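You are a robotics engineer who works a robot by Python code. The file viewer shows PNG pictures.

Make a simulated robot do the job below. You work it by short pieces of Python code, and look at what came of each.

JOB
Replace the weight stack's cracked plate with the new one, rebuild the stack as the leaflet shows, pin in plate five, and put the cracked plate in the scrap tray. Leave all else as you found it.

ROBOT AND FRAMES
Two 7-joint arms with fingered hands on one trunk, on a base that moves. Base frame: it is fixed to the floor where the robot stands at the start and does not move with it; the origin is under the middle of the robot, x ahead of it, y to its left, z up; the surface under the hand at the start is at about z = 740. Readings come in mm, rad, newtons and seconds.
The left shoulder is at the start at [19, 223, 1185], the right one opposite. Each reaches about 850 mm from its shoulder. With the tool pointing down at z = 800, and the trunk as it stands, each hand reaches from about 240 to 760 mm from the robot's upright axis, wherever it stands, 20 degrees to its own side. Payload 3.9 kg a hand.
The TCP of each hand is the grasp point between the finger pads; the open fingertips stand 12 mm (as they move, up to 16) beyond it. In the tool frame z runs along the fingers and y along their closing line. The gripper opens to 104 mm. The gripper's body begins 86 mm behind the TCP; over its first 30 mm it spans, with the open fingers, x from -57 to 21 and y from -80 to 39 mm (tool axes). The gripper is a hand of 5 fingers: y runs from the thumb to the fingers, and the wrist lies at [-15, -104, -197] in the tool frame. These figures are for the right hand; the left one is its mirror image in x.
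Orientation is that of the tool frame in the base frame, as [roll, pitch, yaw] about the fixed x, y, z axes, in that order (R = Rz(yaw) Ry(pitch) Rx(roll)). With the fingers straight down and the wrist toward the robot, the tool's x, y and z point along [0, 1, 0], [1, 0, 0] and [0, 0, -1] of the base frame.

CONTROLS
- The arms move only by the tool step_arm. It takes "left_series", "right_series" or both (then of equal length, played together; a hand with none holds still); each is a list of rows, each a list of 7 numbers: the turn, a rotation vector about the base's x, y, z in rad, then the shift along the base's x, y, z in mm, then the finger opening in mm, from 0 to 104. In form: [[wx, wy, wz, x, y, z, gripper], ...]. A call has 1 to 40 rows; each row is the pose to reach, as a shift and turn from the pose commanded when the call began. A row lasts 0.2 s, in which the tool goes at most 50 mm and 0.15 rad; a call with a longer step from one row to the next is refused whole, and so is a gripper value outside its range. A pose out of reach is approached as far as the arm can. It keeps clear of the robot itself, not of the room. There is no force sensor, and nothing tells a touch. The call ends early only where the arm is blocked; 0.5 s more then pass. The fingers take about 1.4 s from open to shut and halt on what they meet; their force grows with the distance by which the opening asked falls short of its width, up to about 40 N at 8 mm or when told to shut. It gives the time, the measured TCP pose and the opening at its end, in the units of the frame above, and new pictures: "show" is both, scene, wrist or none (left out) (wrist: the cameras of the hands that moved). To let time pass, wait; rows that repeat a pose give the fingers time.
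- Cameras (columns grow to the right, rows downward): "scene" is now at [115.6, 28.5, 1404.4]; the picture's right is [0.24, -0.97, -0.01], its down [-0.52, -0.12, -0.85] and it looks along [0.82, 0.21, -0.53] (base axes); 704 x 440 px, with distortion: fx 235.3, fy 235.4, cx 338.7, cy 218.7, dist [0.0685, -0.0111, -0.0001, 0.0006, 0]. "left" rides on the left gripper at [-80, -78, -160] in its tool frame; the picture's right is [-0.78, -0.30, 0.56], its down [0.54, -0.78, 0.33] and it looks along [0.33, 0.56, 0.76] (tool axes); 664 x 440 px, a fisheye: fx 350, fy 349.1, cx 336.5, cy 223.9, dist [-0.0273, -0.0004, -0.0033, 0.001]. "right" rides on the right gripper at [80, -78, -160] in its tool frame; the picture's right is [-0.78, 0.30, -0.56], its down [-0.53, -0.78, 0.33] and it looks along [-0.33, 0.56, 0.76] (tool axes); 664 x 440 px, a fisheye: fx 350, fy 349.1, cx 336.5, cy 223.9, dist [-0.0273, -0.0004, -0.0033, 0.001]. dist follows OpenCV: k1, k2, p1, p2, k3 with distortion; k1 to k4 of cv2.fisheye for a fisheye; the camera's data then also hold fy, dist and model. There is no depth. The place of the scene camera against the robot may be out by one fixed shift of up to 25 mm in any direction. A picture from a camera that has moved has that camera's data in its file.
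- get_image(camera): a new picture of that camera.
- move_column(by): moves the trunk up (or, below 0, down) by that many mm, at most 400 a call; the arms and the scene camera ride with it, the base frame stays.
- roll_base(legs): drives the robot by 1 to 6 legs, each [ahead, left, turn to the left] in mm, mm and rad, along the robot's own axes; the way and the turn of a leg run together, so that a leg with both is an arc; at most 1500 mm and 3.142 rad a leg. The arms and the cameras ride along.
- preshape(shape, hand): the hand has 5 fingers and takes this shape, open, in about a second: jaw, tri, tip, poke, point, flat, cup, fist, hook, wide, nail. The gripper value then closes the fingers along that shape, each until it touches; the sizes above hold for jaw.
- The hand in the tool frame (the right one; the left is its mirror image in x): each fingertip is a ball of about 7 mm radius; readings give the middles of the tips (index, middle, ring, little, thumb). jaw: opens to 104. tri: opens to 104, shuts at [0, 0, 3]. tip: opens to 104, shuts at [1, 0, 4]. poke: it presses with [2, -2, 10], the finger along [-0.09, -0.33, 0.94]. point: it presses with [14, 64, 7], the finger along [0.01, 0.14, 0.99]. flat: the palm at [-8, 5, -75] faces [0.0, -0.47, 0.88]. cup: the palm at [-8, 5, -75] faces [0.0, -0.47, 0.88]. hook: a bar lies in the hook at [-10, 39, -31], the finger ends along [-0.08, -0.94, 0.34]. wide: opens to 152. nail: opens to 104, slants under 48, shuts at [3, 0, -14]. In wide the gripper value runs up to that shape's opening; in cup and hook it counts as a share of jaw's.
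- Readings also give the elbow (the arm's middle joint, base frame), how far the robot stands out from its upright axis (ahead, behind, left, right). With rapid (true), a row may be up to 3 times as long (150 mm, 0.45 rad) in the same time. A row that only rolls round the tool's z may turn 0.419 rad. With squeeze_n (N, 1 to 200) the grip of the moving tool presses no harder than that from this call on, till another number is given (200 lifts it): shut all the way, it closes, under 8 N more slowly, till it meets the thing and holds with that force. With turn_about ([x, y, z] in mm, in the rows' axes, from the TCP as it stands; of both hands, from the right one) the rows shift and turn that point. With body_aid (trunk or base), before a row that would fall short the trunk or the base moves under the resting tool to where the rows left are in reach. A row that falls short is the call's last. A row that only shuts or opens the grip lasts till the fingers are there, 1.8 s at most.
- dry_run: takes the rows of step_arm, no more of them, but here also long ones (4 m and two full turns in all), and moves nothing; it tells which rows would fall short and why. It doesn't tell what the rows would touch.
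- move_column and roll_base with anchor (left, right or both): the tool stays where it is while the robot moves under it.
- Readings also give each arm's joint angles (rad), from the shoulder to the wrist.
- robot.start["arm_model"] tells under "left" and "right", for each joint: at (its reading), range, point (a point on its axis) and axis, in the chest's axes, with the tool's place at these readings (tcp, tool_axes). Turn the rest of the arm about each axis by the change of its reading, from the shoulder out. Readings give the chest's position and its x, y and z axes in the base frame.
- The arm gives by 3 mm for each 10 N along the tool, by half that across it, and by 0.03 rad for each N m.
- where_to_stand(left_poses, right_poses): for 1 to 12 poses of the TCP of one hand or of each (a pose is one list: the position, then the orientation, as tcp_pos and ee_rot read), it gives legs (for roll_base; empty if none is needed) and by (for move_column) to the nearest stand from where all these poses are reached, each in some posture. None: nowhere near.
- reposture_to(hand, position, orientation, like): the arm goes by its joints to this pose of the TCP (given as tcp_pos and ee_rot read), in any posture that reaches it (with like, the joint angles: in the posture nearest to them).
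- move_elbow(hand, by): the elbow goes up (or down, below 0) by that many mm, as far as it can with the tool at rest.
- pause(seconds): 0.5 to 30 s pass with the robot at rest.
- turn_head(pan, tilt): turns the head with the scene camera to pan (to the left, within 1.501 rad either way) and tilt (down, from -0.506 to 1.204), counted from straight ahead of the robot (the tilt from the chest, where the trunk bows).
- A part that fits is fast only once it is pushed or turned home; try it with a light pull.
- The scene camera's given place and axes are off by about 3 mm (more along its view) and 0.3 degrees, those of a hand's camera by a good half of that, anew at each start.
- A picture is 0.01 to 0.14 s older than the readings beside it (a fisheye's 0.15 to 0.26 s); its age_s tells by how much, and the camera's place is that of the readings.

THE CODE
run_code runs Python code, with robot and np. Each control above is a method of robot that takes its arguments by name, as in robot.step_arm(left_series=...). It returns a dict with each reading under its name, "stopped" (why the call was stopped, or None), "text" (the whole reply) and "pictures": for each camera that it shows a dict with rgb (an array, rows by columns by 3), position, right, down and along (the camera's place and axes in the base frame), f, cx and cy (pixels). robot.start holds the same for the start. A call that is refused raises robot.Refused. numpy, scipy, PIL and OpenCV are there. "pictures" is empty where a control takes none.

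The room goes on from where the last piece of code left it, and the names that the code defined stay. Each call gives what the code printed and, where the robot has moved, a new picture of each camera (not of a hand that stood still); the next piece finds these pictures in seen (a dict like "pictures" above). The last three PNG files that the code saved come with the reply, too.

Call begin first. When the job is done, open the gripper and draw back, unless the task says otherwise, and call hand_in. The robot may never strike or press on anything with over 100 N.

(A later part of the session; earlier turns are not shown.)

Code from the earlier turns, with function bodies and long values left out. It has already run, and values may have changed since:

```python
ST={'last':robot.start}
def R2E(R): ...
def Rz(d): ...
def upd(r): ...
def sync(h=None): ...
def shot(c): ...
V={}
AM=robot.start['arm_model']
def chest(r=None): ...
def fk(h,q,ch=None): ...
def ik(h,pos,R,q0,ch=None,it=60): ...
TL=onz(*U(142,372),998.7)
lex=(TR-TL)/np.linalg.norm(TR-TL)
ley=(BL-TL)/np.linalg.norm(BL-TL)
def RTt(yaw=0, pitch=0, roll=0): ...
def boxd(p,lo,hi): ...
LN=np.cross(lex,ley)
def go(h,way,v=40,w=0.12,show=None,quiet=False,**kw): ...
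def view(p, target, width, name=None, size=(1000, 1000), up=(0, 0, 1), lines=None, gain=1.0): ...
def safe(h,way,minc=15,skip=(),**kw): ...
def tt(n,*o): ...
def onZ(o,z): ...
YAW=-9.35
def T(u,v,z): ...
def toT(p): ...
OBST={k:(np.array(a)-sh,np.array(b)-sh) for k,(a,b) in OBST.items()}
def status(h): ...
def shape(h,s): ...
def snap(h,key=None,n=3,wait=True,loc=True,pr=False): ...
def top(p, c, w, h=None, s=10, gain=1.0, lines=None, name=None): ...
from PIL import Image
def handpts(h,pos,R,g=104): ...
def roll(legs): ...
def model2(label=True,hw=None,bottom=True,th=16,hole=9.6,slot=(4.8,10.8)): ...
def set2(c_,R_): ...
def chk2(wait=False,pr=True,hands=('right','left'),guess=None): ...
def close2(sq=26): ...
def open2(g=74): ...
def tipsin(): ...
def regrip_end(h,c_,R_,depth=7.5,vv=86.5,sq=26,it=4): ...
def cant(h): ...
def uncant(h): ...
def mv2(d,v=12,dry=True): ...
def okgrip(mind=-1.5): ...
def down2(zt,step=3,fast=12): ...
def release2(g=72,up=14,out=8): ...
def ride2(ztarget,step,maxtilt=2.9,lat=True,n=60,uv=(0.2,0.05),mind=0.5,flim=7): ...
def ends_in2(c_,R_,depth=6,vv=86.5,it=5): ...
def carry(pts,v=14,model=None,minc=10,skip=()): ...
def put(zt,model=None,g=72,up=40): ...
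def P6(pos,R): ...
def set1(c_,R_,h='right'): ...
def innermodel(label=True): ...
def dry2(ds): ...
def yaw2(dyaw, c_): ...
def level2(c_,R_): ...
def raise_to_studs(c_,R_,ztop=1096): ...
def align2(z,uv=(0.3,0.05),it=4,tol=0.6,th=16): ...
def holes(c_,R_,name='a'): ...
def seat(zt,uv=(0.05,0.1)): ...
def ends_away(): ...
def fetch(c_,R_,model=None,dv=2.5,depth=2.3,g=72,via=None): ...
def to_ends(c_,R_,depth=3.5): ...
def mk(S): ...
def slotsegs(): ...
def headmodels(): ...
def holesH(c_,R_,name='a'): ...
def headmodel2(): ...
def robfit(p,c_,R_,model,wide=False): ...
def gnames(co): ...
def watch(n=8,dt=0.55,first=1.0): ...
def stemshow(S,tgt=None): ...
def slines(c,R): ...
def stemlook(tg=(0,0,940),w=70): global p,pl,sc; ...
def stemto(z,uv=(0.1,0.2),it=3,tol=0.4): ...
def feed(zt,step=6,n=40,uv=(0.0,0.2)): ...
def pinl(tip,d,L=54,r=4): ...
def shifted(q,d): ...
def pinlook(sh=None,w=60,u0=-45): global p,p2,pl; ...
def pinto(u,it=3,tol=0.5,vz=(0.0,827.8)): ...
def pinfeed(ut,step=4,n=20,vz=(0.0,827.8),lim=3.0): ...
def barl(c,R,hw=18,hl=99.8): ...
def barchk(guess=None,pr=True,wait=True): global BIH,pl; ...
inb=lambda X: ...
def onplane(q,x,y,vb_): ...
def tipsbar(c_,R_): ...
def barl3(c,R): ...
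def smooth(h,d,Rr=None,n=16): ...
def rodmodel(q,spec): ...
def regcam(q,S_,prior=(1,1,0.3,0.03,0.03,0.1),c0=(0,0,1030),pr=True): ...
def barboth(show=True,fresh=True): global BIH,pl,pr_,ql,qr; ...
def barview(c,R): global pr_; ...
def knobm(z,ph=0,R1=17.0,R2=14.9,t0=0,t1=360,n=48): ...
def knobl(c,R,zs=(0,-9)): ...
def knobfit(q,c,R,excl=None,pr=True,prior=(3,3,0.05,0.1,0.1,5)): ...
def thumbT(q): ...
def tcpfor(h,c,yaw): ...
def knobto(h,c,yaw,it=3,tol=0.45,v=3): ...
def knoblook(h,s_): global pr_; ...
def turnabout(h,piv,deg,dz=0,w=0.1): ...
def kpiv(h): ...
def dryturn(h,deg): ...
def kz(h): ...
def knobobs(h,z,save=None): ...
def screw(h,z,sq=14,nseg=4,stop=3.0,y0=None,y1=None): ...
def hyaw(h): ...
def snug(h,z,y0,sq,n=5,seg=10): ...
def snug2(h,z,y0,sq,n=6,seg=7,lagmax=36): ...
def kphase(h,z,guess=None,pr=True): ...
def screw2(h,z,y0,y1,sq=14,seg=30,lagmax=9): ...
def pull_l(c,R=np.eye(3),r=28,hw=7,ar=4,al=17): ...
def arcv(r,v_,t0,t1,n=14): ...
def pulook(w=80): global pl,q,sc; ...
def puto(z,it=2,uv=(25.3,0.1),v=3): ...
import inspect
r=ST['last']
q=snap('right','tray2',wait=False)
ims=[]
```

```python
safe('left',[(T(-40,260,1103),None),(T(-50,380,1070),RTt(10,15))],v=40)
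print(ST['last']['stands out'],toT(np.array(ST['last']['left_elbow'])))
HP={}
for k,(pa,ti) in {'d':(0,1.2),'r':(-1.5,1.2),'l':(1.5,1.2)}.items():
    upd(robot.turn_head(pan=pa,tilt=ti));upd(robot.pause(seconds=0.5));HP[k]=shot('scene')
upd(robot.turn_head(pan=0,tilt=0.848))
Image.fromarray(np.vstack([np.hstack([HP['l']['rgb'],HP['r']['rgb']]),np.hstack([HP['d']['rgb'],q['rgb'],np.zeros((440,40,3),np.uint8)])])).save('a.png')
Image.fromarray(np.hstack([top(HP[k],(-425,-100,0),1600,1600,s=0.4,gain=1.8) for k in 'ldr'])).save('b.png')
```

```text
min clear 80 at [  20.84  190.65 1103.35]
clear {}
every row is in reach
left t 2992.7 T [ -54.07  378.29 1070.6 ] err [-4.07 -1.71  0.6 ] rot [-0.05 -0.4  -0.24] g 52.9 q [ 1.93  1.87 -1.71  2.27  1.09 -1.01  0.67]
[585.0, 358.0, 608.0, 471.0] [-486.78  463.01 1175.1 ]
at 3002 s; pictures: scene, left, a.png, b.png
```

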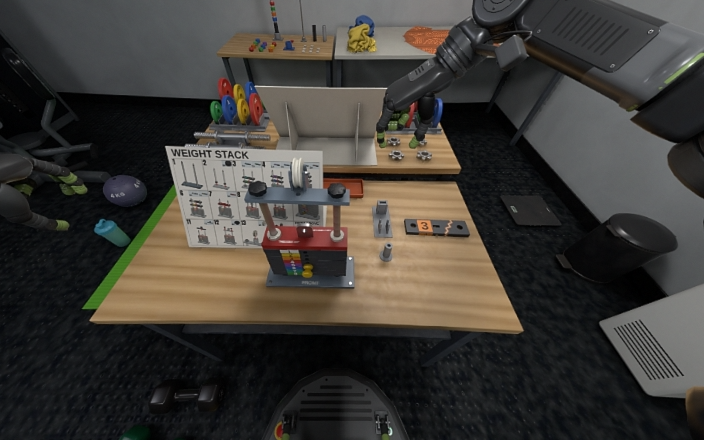

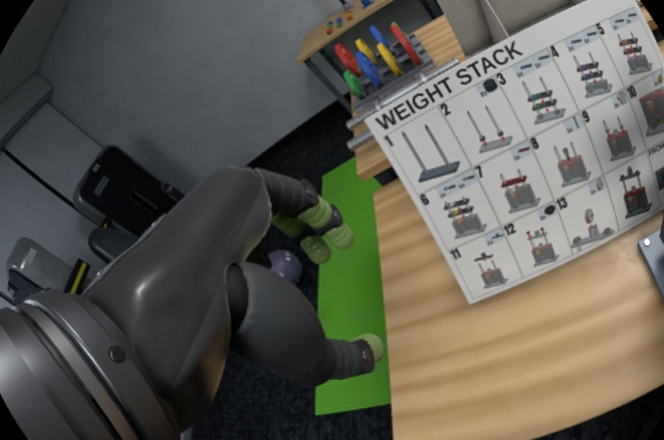

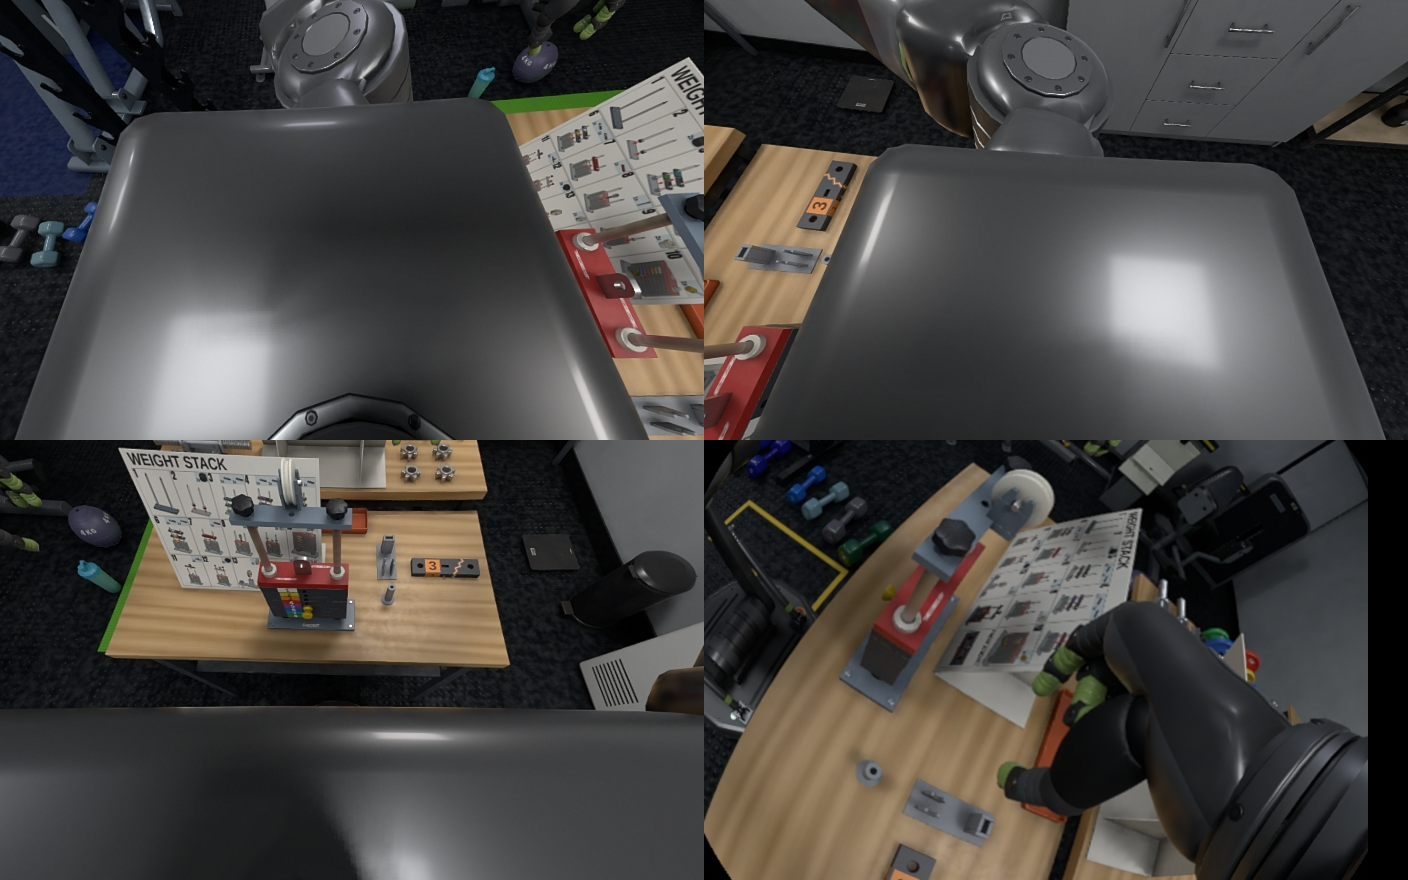

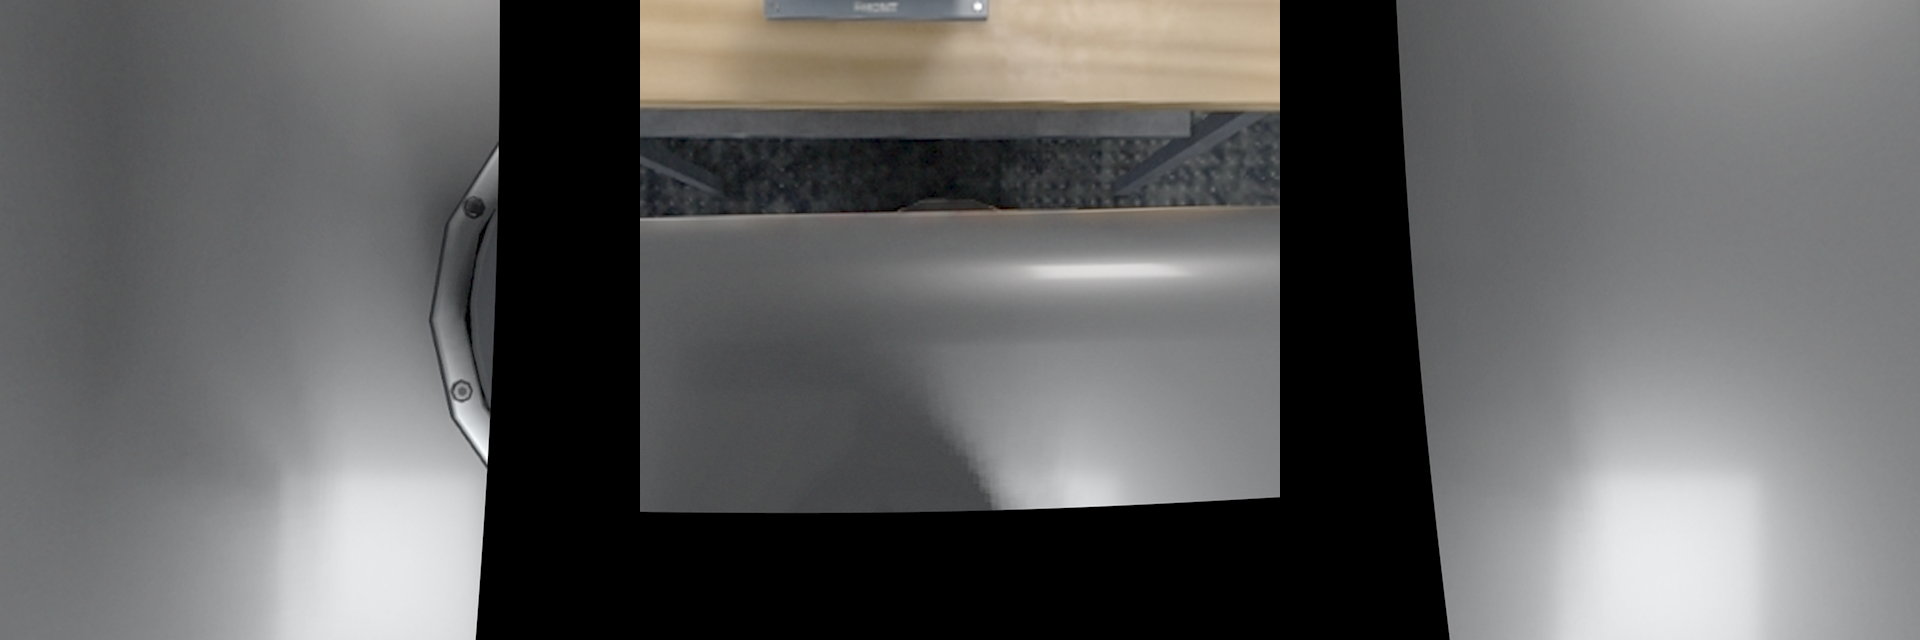

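```python
safe('right',[(T(0,-330,1100),RTt(100)),(T(-60,-380,1100),RTt(125))],v=50,w=0.2)
q=snap('right','body1',loc=False)
Image.fromarray(top(q,(-425,-100,0),1600,1600,s=0.6,gain=1.8)).save('a.png')
Image.fromarray(view(q,T(-350,-80,400),1100,gain=1.8)['out']).save('b.png')
```

```text
min clear 110 at [  90.91 -211.82 1109.09]
clear {}
every row is in reach
right t 3004.9 T [ -61.33 -380.88 1104.5 ] err [-1.33 -0.88  4.5 ] rot [-0.28 -0.06 -0.  ] g 44.6 q [ 1.7   1.16 -1.4   1.67  2.31 -1.82 -1.46]
at 3005 s; pictures: scene, right, a.png, b.png
```

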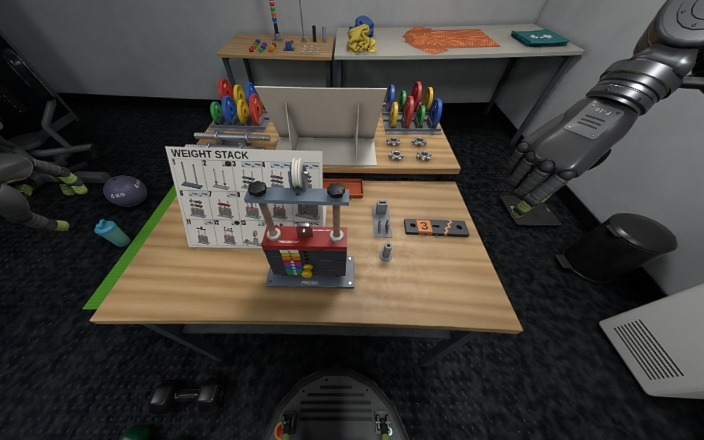

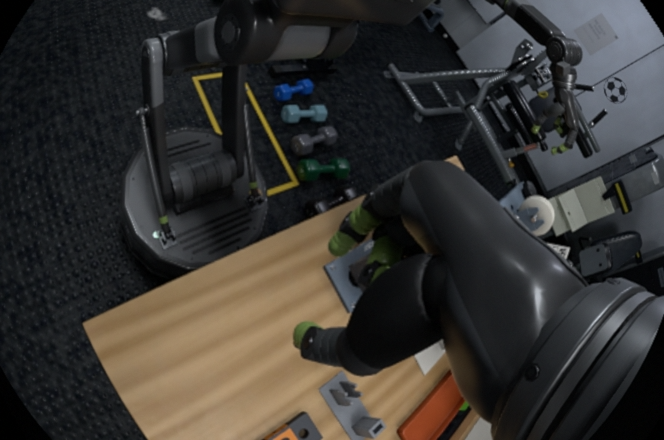

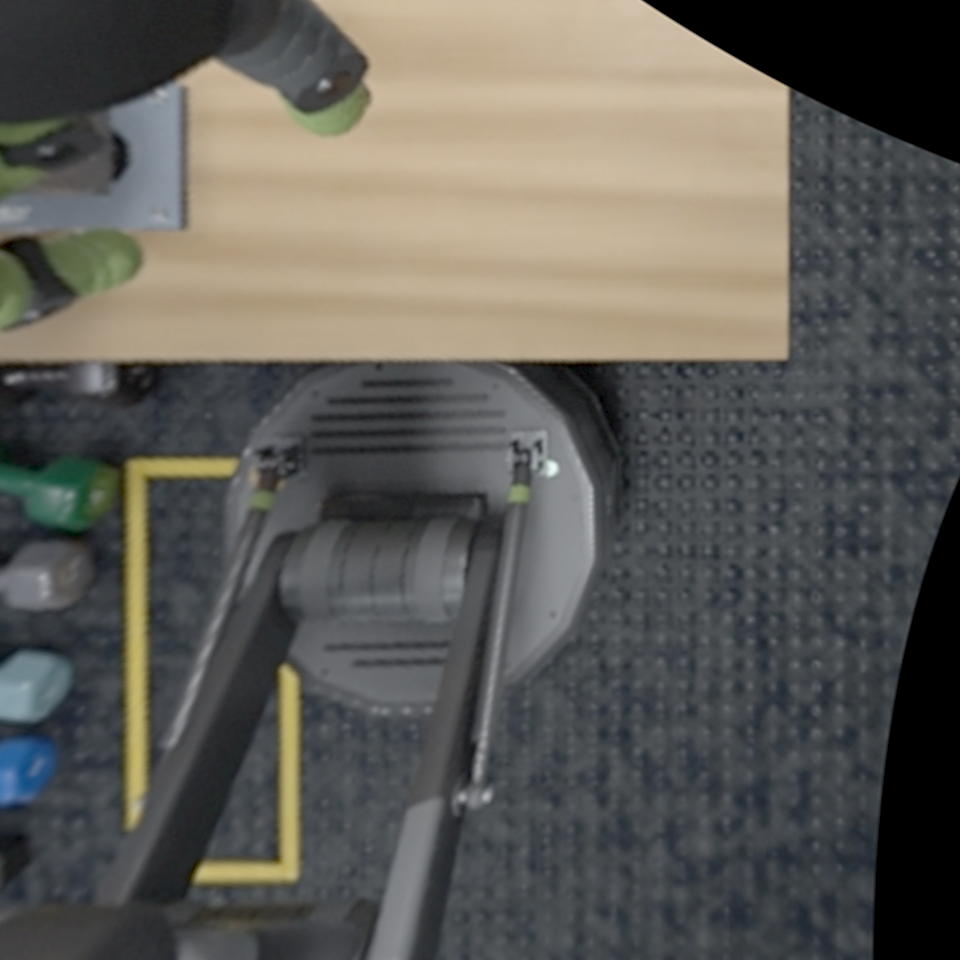

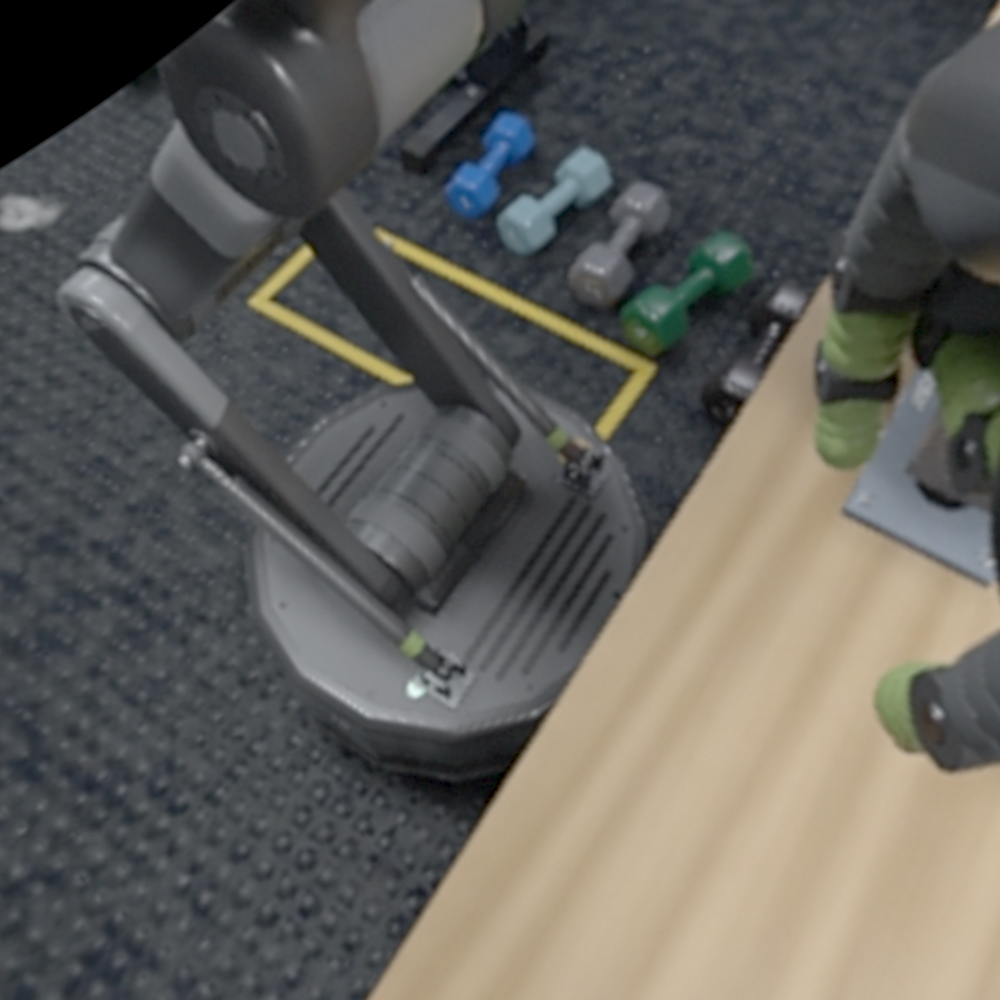

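```python
safe('right',[(T(0,-380,1080),RTt(90)),(T(60,-420,1030),RTt(10))],v=50,w=0.25)
r=upd(robot.move_column(by=-100));print(r['stopped']);sync()
status('right');status('left')
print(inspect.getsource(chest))
for k in ['chest position','chest axes','robot x, y, heading','stands out','trunk travel left (down, up)']: print(k,r[k])
print(toT(np.array(r['chest position'])),toT(np.array(r['right_elbow'])))
```

```text
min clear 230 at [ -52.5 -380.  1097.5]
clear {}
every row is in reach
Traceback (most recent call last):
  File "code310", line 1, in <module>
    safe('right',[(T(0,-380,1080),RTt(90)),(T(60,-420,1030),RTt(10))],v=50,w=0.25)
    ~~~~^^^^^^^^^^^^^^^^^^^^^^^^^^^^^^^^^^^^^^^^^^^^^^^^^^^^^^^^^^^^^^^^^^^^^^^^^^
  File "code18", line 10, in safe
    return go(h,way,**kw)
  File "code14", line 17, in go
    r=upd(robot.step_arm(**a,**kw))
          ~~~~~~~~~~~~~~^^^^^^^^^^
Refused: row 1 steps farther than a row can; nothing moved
at 3005 s; pictures: scene
```

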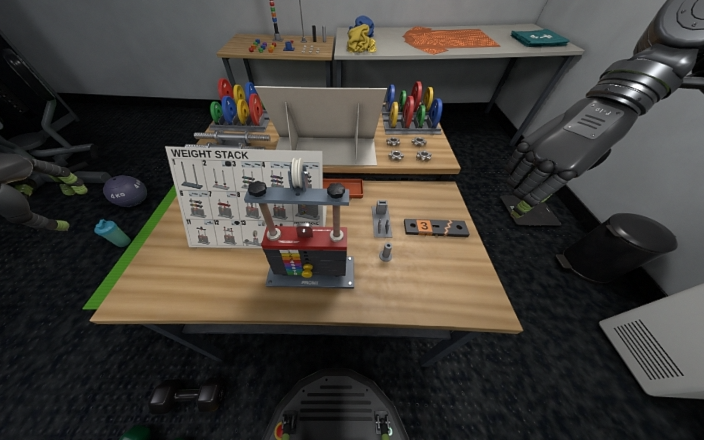

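```python
safe('right',[(T(0,-380,1080),RTt(90)),(T(60,-420,1030),RTt(10))],v=40,w=0.12)
r=upd(robot.move_column(by=-100));print(r['stopped']);sync()
status('right');status('left')
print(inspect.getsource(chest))
for k in ['chest position','chest axes','robot x, y, heading','stands out','trunk travel left (down, up)']: print(k,r[k])
print(toT(np.array(r['chest position'])),toT(np.array(r['right_elbow'])))
```

```text
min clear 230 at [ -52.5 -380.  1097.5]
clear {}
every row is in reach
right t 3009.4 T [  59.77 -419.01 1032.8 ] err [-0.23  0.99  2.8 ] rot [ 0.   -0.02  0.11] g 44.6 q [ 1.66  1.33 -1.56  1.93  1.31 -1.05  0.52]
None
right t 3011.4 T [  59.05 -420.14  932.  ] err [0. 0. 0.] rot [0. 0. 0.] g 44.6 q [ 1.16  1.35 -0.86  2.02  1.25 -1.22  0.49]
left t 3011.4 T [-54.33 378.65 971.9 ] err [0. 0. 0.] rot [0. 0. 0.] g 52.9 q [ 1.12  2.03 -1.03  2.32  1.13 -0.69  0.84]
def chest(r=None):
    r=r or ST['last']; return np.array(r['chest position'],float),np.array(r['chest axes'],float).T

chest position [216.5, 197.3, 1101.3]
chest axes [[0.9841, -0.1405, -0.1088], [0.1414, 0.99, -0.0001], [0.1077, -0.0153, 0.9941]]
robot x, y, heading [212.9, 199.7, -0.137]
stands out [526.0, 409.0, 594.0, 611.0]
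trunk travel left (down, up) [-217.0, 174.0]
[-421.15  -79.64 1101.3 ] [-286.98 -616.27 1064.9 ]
at 3011 s; pictures: scene, right, left
```

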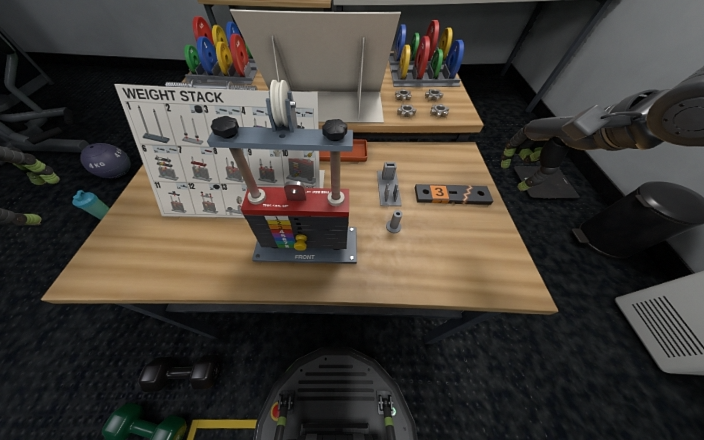

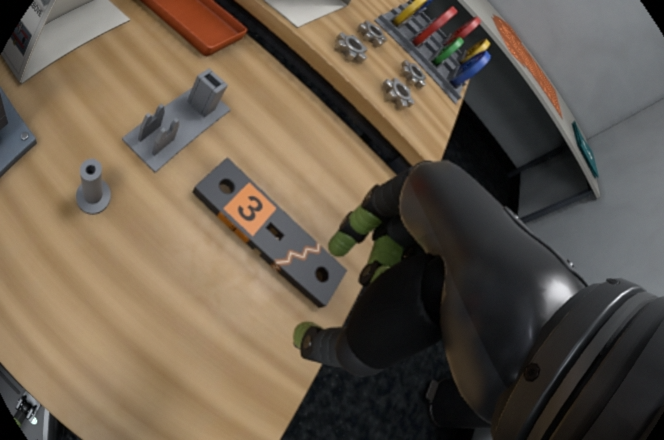

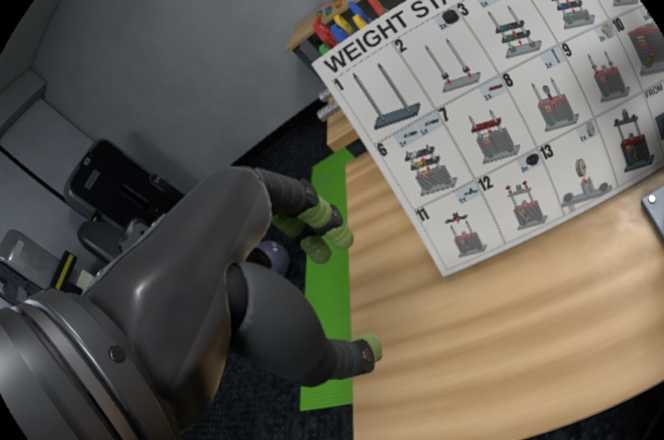

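```python
q=snap('right','cr0',pr=True)
c0_,C0_=chest();b0=np.array(ST['last']['robot x, y, heading']);hd0=np.degrees(b0[2])
cl_=Rz(-hd0)@(c0_-np.r_[b0[:2],0]);Cl_=Rz(-hd0)@C0_
def chest_at(u,v,hdT):
    b=T(u,v,0);Rh=Rz(YAW+hdT);return b+Rh@cl_,Rh@Cl_
def leafd(p): return boxd(np.array([(p-TL)@lex,(p-TL)@ley,(p-TL)@LN]),[0,0,-2],[420,304,2])
def armclear(pts):
    out={}
    for (i,j,r_) in [(1,3,60),(3,4,55),(4,5,48)]:
        for s in np.linspace(0,1,12):
            p=pts[i]*(1-s)+pts[j]*s
            for n in ('xbar','knobR','pulley','rodR','plates','table'):
                out[n]=min(out.get(n,1e9),boxd(toT(p),*OBST[n])-r_)
            out['leaf']=min(out.get('leaf',1e9),leafd(p)-r_)
    return {k:round(v) for k,v in out.items() if v<120}
qn=np.array(ST['last']['right_joint angles'])
for (u,v,hdT) in [(-380,-150,30),(-350,-150,25),(-350,-150,35),(-350,-200,30),(-330,-200,30),(-330,-250,30),(-330,-150,20),(-320,-200,40)]:
    ch=chest_at(u,v,hdT);print('stand',u,v,hdT,'shoulder',toT(fk('right',qn,ch)[2][1]).round(0));qq=qn
    for (pt,ro) in [((170,-400,755),8),((353,-300,790),8),((353,-52,790),8),((353,-52,762),8)]:
        qq,e,m,pts=ik('right',T(*pt),RTt(0,0,ro),qq,ch);print('   ',pt,'e %.1f m %.2f'%(e,m),qq.round(2),toT(pts[3]).round(0),armclear(pts))
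# other table edge
Image.fromarray(np.vstack([np.hstack([V['cr0']['rgb'],V['tray_r']['rgb']]),np.hstack([V['st1']['rgb'],V['st2']['rgb']])])).resize((1992,1320),Image.BICUBIC).save('a.png')
```

```text
snap right feat 0 cam [  59.93 -420.55  933.44] read [  59.13 -418.81  931.3 ] cmd [  59.05 -420.14  932.  ]
stand -380 -150 30 shoulder [-230. -325. 1097.]
    (170, -400, 755) e 0.0 m 0.42 [ 0.73  1.78 -1.31  2.09  0.48 -0.57  1.66] [ -90. -618. 1140.] {}
    (353, -300, 790) e 0.0 m 1.03 [ 0.9   1.18 -0.87  1.48  0.9  -0.96  0.91] [  11. -529. 1008.] {}
    (353, -52, 790) e 0.0 m 0.81 [ 1.19  0.58 -1.05  1.19  0.6  -1.2   1.14] [  73. -341.  974.] {'leaf': 24}
    (353, -52, 762) e 0.0 m 0.87 [ 1.16  0.56 -1.07  1.15  0.58 -1.14  1.16] [  69. -339.  964.] {'leaf': 30}
stand -350 -150 25 shoulder [-216. -337. 1097.]
    (170, -400, 755) e 0.0 m 0.36 [ 0.66  1.71 -1.2   2.15  0.47 -0.65  1.62] [ -86. -638. 1123.] {}
    (353, -300, 790) e 0.0 m 0.96 [ 0.93  1.09 -0.89  1.55  0.84 -1.02  0.94] [  20. -541.  995.] {}
    (353, -52, 790) e 0.0 m 0.78 [ 1.21  0.49 -1.11  1.24  0.58 -1.23  1.19] [  87. -350.  971.] {'leaf': 24}
    (353, -52, 762) e 0.0 m 0.83 [ 1.18  0.48 -1.12  1.2   0.56 -1.17  1.2 ] [  82. -348.  961.] {'leaf': 30}
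stand -350 -150 35 shoulder [-186. -311. 1097.]
    (170, -400, 755) e 0.0 m 0.31 [ 0.91  1.94 -1.63  2.21  0.24 -0.55  1.88] [ -66. -609. 1165.] {}
    (353, -300, 790) e 0.0 m 0.83 [ 0.78  1.43 -0.93  1.68  0.91 -0.86  1.13] [  38. -548. 1055.] {}
    (353, -52, 790) e 0.0 m 0.74 [ 1.13  0.77 -1.06  1.45  0.61 -1.27  1.29] [ 114. -366.  976.] {'leaf': 24}
    (353, -52, 762) e 0.0 m 0.80 [ 1.1   0.76 -1.09  1.41  0.58 -1.21  1.32] [ 111. -364.  968.] {'leaf': 30}
stand -350 -200 30 shoulder [-200. -375. 1097.]
    (170, -400, 755) e 0.0 m 0.28 [ 0.66  1.71 -1.23  2.24  0.38 -0.77  1.78] [ -46. -663. 1124.] {}
    (353, -300, 790) e 0.0 m 0.90 [ 0.93  1.14 -0.93  1.62  0.79 -1.06  1.09] [  47. -568. 1002.] {}
    (353, -52, 790) e 0.0 m 0.75 [ 1.22  0.49 -1.11  1.21  0.57 -1.26  1.25] [ 104. -360.  974.] {'leaf': 24}
    (353, -52, 762) e 0.0 m 0.81 [ 1.19  0.47 -1.13  1.17  0.54 -1.2   1.26] [  99. -358.  963.] {'leaf': 30}
stand -330 -200 30 shoulder [-180. -375. 1097.]
    (170, -400, 755) e 0.0 m 0.22 [ 0.68  1.74 -1.29  2.3   0.31 -0.79  1.85] [ -31. -665. 1130.] {}
    (353, -300, 790) e 0.0 m 0.81 [ 0.91  1.18 -0.94  1.71  0.77 -1.07  1.16] [  61. -579. 1008.] {}
    (353, -52, 790) e 0.0 m 0.71 [ 1.22  0.52 -1.14  1.31  0.56 -1.3   1.31] [ 123. -370.  973.] {'leaf': 24}
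    (353, -52, 762) e 0.0 m 0.77 [ 1.18  0.51 -1.16  1.27  0.53 -1.24  1.33] [ 119. -368.  962.] {'leaf': 30}
stand -330 -250 30 shoulder [-180. -425. 1097.]
    (170, -400, 755) e 0.0 m 0.19 [ 0.58  1.58 -1.1   2.32  0.37 -0.99  1.8 ] [  -5. -702. 1088.] {}
    (353, -300, 790) e 0.0 m 0.84 [ 0.97  1.05 -0.97  1.68  0.71 -1.16  1.2 ] [  80. -594.  990.] {}
    (353, -52, 790) e 0.0 m 0.73 [ 1.26  0.37 -1.16  1.13  0.54 -1.28  1.31] [ 120. -369.  977.] {'leaf': 24}
    (353, -52, 762) e 0.0 m 0.75 [ 1.22  0.35 -1.17  1.09  0.51 -1.22  1.32] [ 114. -366.  966.] {'leaf': 30}
stand -330 -150 20 shoulder [-213. -348. 1097.]
    (170, -400, 755) e 0.0 m 0.34 [ 0.61  1.61 -1.09  2.17  0.51 -0.73  1.52] [ -92. -653. 1098.] {}
    (353, -300, 790) e 0.0 m 0.94 [ 0.98  0.99 -0.93  1.56  0.8  -1.07  0.94] [  23. -545.  983.] {}
    (353, -52, 790) e 0.0 m 0.77 [ 1.24  0.39 -1.16  1.22  0.58 -1.24  1.2 ] [  90. -352.  972.] {'leaf': 24}
    (353, -52, 762) e 0.0 m 0.77 [ 1.2   0.37 -1.17  1.18  0.55 -1.18  1.21] [  85. -350.  961.] {'leaf': 30}
stand -320 -200 40 shoulder [-142. -346. 1097.]
    (170, -400, 755) e 0.0 m 0.14 [ 0.92  1.97 -1.74  2.38  0.06 -0.72  2.09] [  -7. -636. 1170.] {}
    (353, -300, 790) e 0.0 m 0.64 [ 0.78  1.53 -1.02  1.87  0.8  -0.9   1.41] [  87. -580. 1080.] {}
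    (353, -52, 790) e 0.0 m 0.66 [ 1.14  0.81 -1.12  1.55  0.59 -1.35  1.45] [ 162. -385.  981.] {'leaf': 24}
    (353, -52, 762) e 0.0 m 0.71 [ 1.1   0.79 -1.14  1.51  0.56 -1.29  1.47] [ 159. -383.  972.] {'leaf': 30}
at 3012 s; pictures: scene, a.png
```

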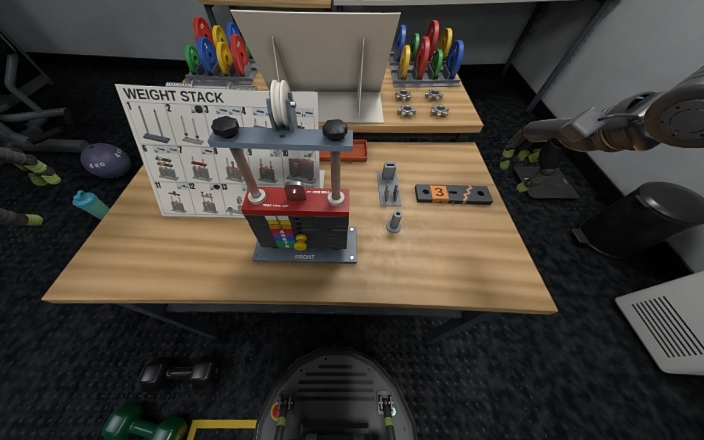

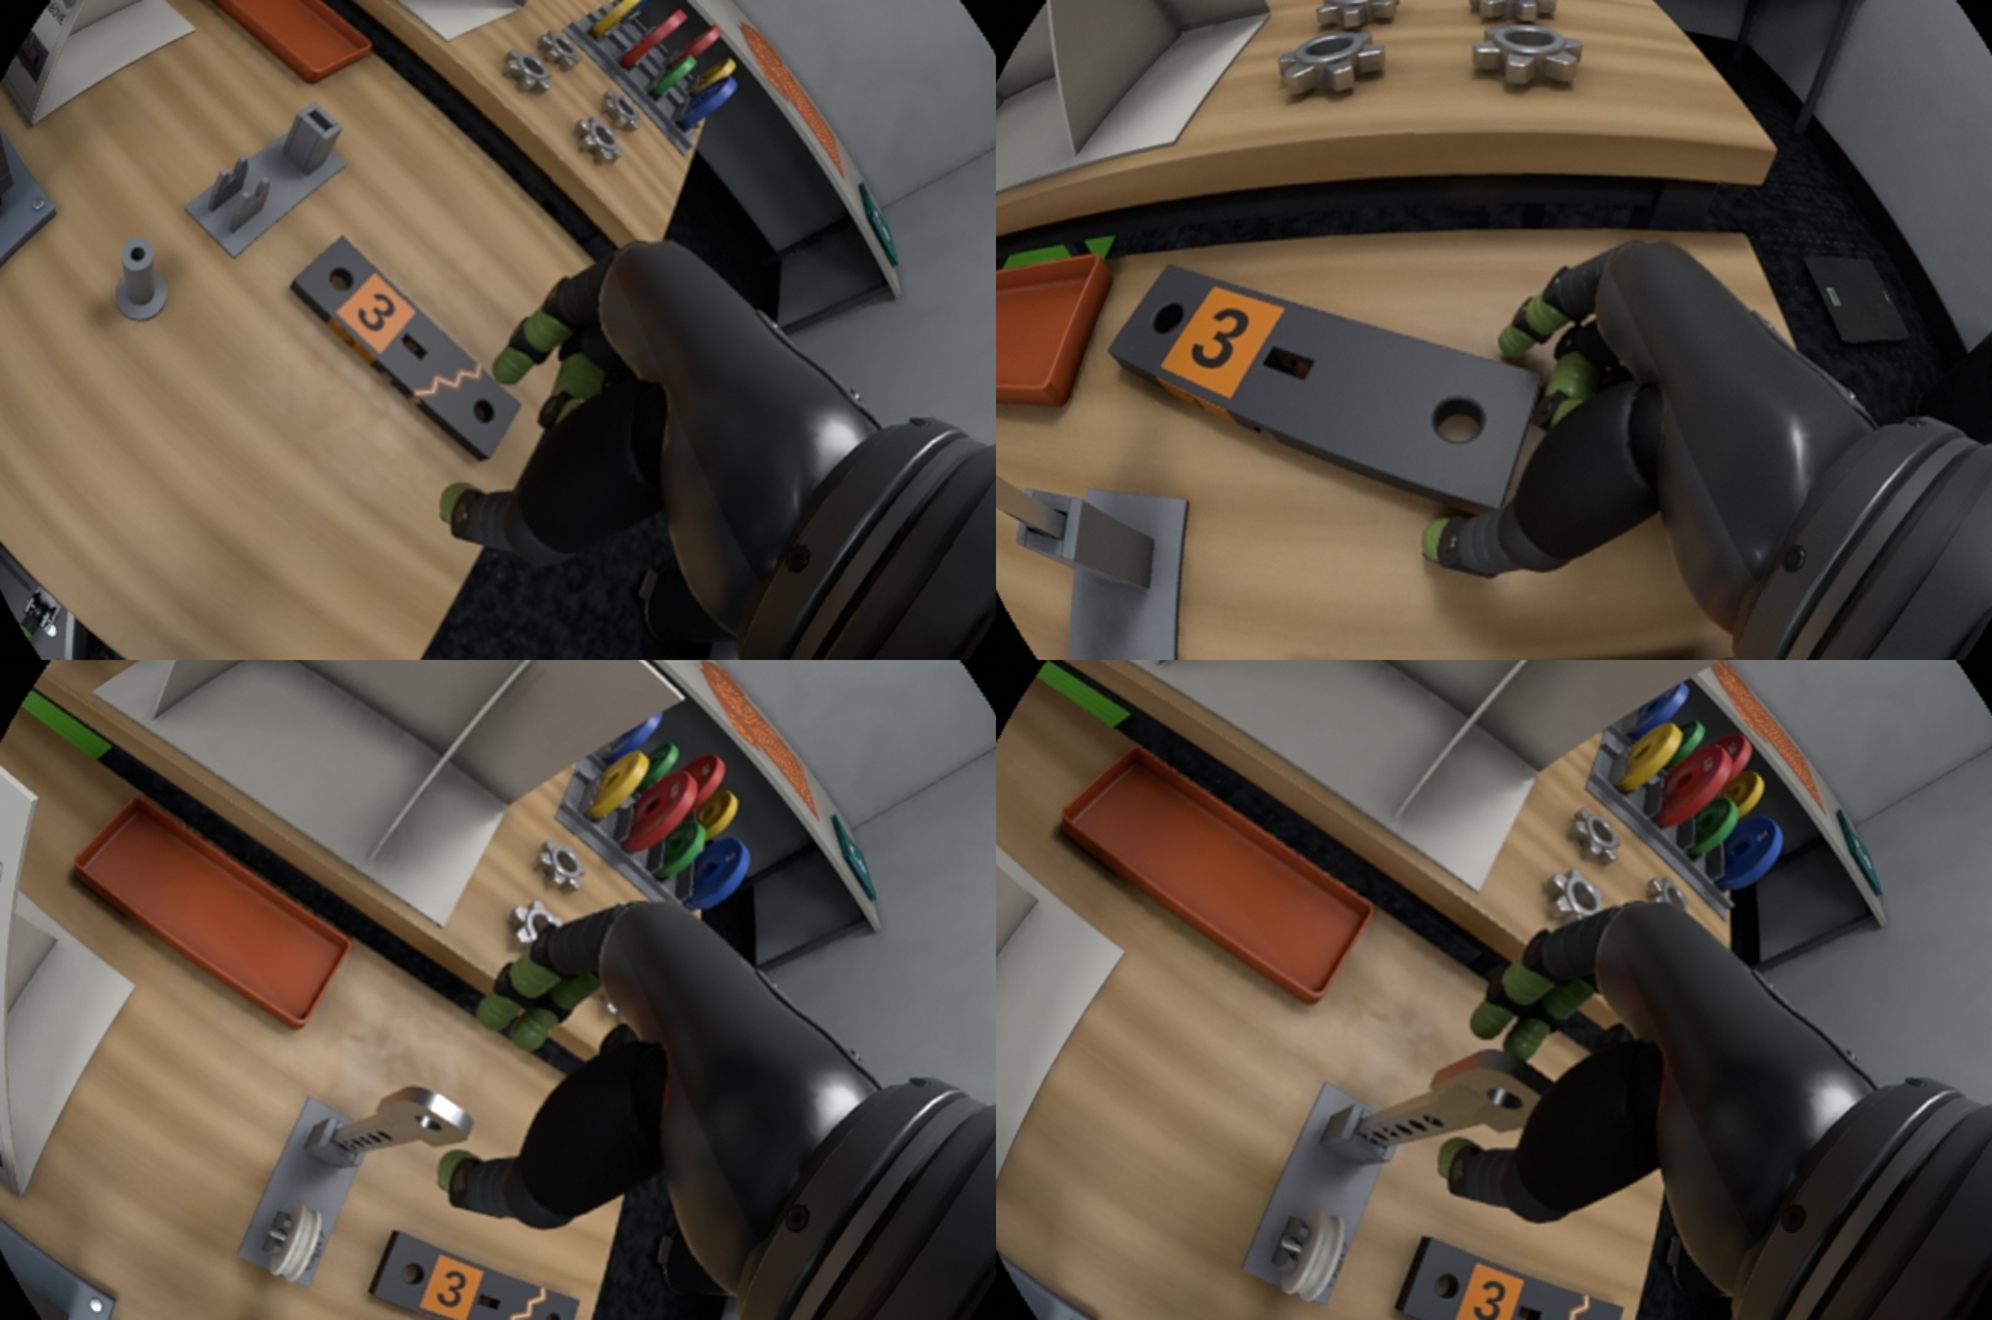

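```python
try:
    tt('other base corner',(V['st1'],294,176.7),(V['st2'],322.7,153.3),(V['tray_r'],119.3,94.7),(V['cr0'],298,26))
    tt('leaf base corner',(V['st1'],88.7,218),(V['st2'],84.7,194.7),(V['cr0'],130,20.7))
    print(onZ((V['st1'],36.7,186.7),741),onZ((V['st1'],22,91),999))
except Exception as e: print(e)
b=np.array(ST['last']['robot x, y, heading']);print(toT(np.r_[b[:2],0]),np.degrees(b[2])-YAW)
print(toT(np.array(ST['last']['left_elbow'])))
```

```text
other base corner [ 436.69 -220.27  801.2 ] [1.6, 1.0, 0.5, 0.4]
leaf base corner [266.43 -29.01 738.5 ] [1.7, 1.2, 1.3]
[254.13  54.81 741.  ] [227.2  -24.94 999.  ]
[-425.21  -77.77    0.  ] 1.5004782067077205
[-497.63  441.46 1175.7 ]
at 3012 s; pictures: none, as the robot has not moved
```

```python
OBST['table2']=(np.array([429.,-540,770]),np.array([900.,540,802]))
OBST['gusset']=(np.array([150.,50,740]),np.array([250.,58,990]))
roll([[58,-89,0],[0,0,np.radians(26.5)]])
status('right');status('left');print(ST['last']['stands out'])
```

```text
None [257.1, 99.9, 0.316] [-365.27 -169.15    0.  ]
right t 3014.5 T [ 219.44 -257.42  932.2 ] err [0. 0. 0.] rot [0. 0. 0.] g 44.6 q [ 1.16  1.35 -0.87  2.02  1.25 -1.22  0.49]
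left t 3014.5 T [-233.54  407.72  970.4 ] err [0. 0. 0.] rot [0. 0. 0.] g 52.9 q [ 1.12  2.03 -1.04  2.32  1.13 -0.69  0.84]
[526.0, 409.0, 595.0, 611.0]
at 3014 s; pictures: scene, right, left
```

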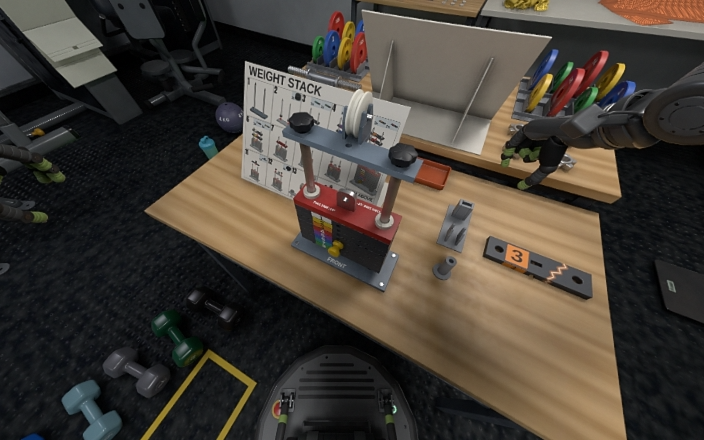

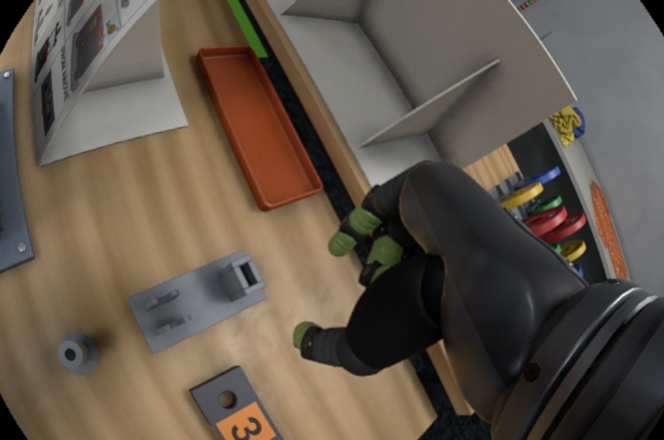

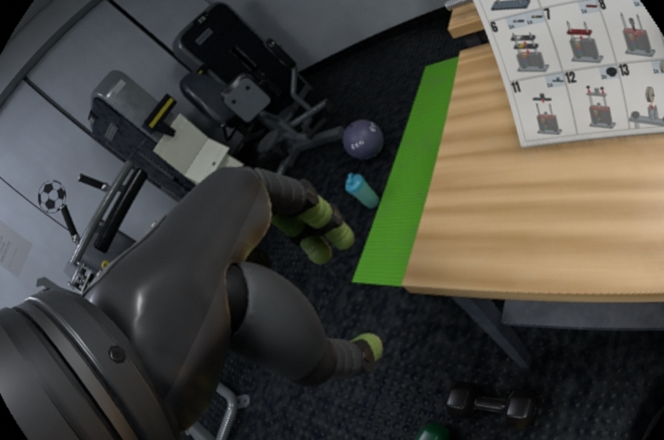

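```python
q=snap('right','tray3',pr=True)
def traylines():
    o=[]
    for z,du_,dv_ in ((762,45.6,124.3),):
        o.append(np.array([T(353.2+a*du_,-41+b*dv_,z) for a,b in ((1,1),(1,-1),(-1,-1),(-1,1),(1,1))]))
    return o
top(q,(353,-41,762),300,150,s=4,gain=1.2,lines=traylines(),name='b')
OBST['tray']=(np.array([307.,-166,740]),np.array([399.,84,762]))
upd(robot.turn_head(pan=-0.35,tilt=0.6))
safe('right',[(T(260,-300,900),RTt(0,0,8))],v=30,quiet=True)
shape('right','jaw');go('right',[(None,None,57)],quiet=True)
safe('right',[(T(345,-260,810),None),(T(350,-130,800),None)],v=25)
print(toT(np.array(ST['last']['right_elbow'])),armclear(fk('right',ST['last']['right_joint angles'])[2]))
q=snap('right','tray4',pr=True);sc=shot('scene');view(sc,T(250,-100,900),450,'a',gain=1.3)
```

```text
snap right feat 16 cam [ 218.4  -258.44  933.74] read [ 219.3  -257.75  932.1 ] cmd [ 219.44 -257.42  932.2 ]
min clear 103 at [ 260. -300.  900.]
clear {}
every row is in reach
min clear 24 at [ 350. -130.  800.]
clear {'table': (46, 1), 'table2': (35, 0), 'tray': (24, 1), 'leaflet': (37, 14)}
every row is in reach
right t 3024.0 T [ 347.73 -129.89  799.2 ] err [-2.27  0.11 -0.8 ] rot [0.02 0.03 0.14] g 56.7 q [ 1.16  0.73 -1.05  1.39  0.66 -1.22  1.15]
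[  71.35 -424.7   976.  ] {'leaf': 102}
 snap right feat 0 cam [ 346.87 -131.41  800.59] read [ 347.83 -129.87  799.3 ] cmd [ 350. -130.  800.]
at 3025 s; pictures: scene, right, b.png, a.png
```

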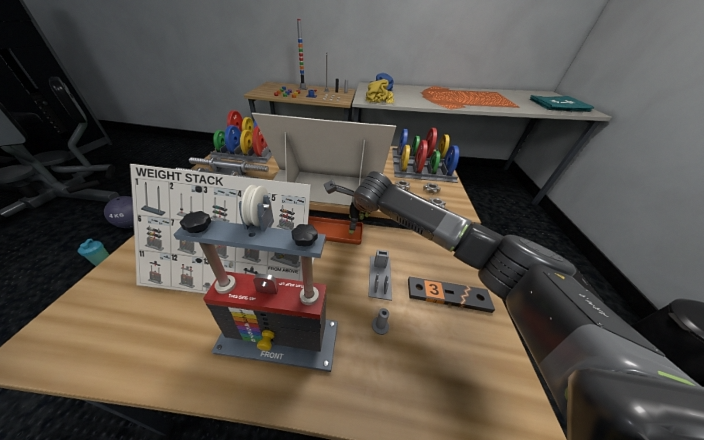

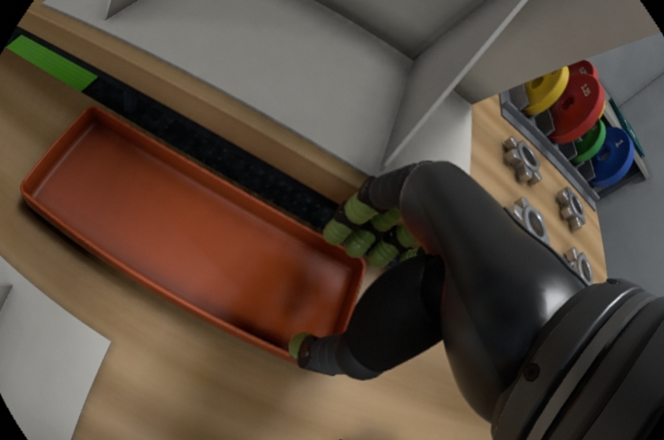

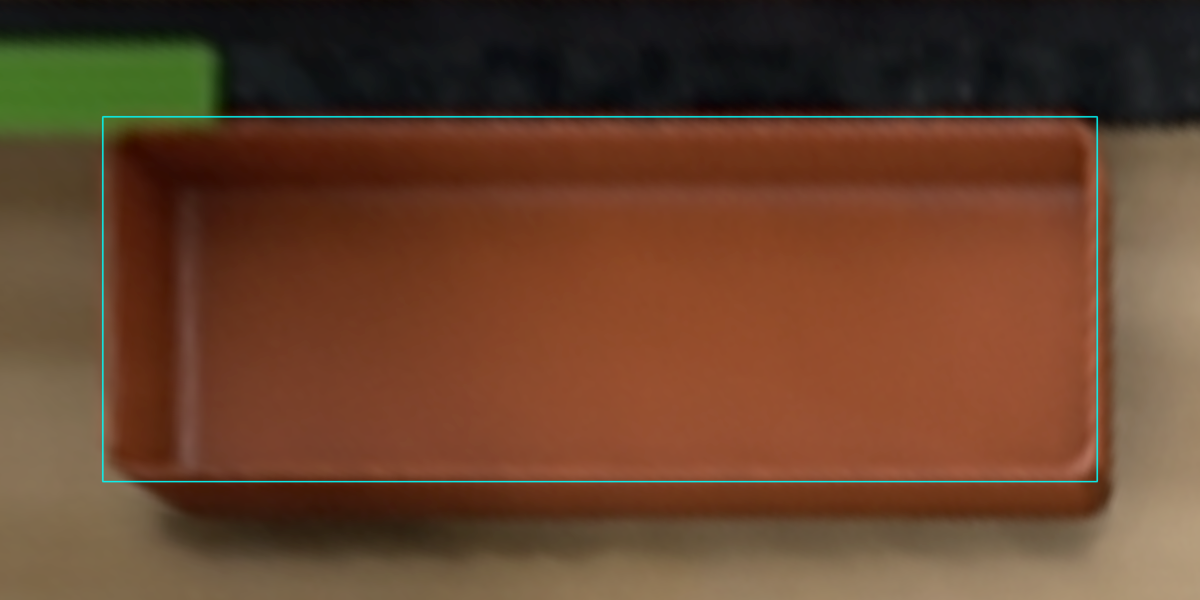

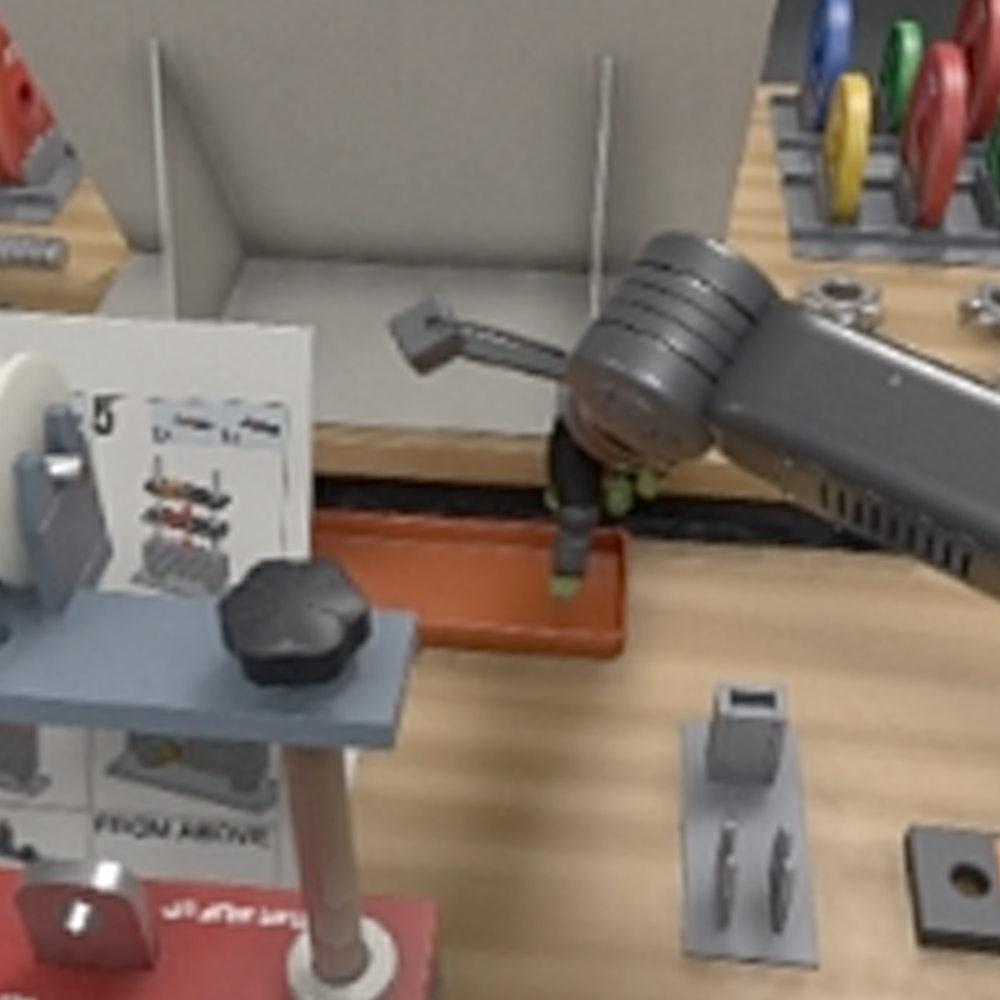

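```python
safe('right',[(T(353,-90,790),None)],v=10)
sc1=shot('scene')
safe('right',[(T(353,-53,790),None)],v=8)
print(toT(np.array(ST['last']['right_elbow'])),armclear(fk('right',ST['last']['right_joint angles'])[2]))
q=snap('right','tray5',pr=True);sc=shot('scene')
Image.fromarray(np.hstack([view(x,T(250,-80,900),350,size=(900,900),gain=1.3)['out'] for x in (sc1,sc)])).save('a.png')
Image.fromarray(np.vstack([top(x,(353,-41,762),300,150,s=4,gain=1.2,lines=traylines()) for x in (V['tray4'],q)])).save('b.png')
print(q['tips'])
```

```text
min clear 14 at [353. -90. 790.]
clear {'table': (36, 1), 'table2': (26, 7), 'gusset': (57, 14), 'tray': (14, 1), 'leaflet': (23, 15)}
Traceback (most recent call last):
  File "code316", line 1, in <module>
    safe('right',[(T(353,-90,790),None)],v=10)
    ~~~~^^^^^^^^^^^^^^^^^^^^^^^^^^^^^^^^^^^^^^
  File "code18", line 8, in safe
    if pathclear(h,way,skip)<minc: raise RuntimeError('too close')
                                   ^^^^^^^^^^^^^^^^^^^^^^^^^^^^^^^
RuntimeError: too close
at 3025 s; pictures: none, as the robot has not moved
```

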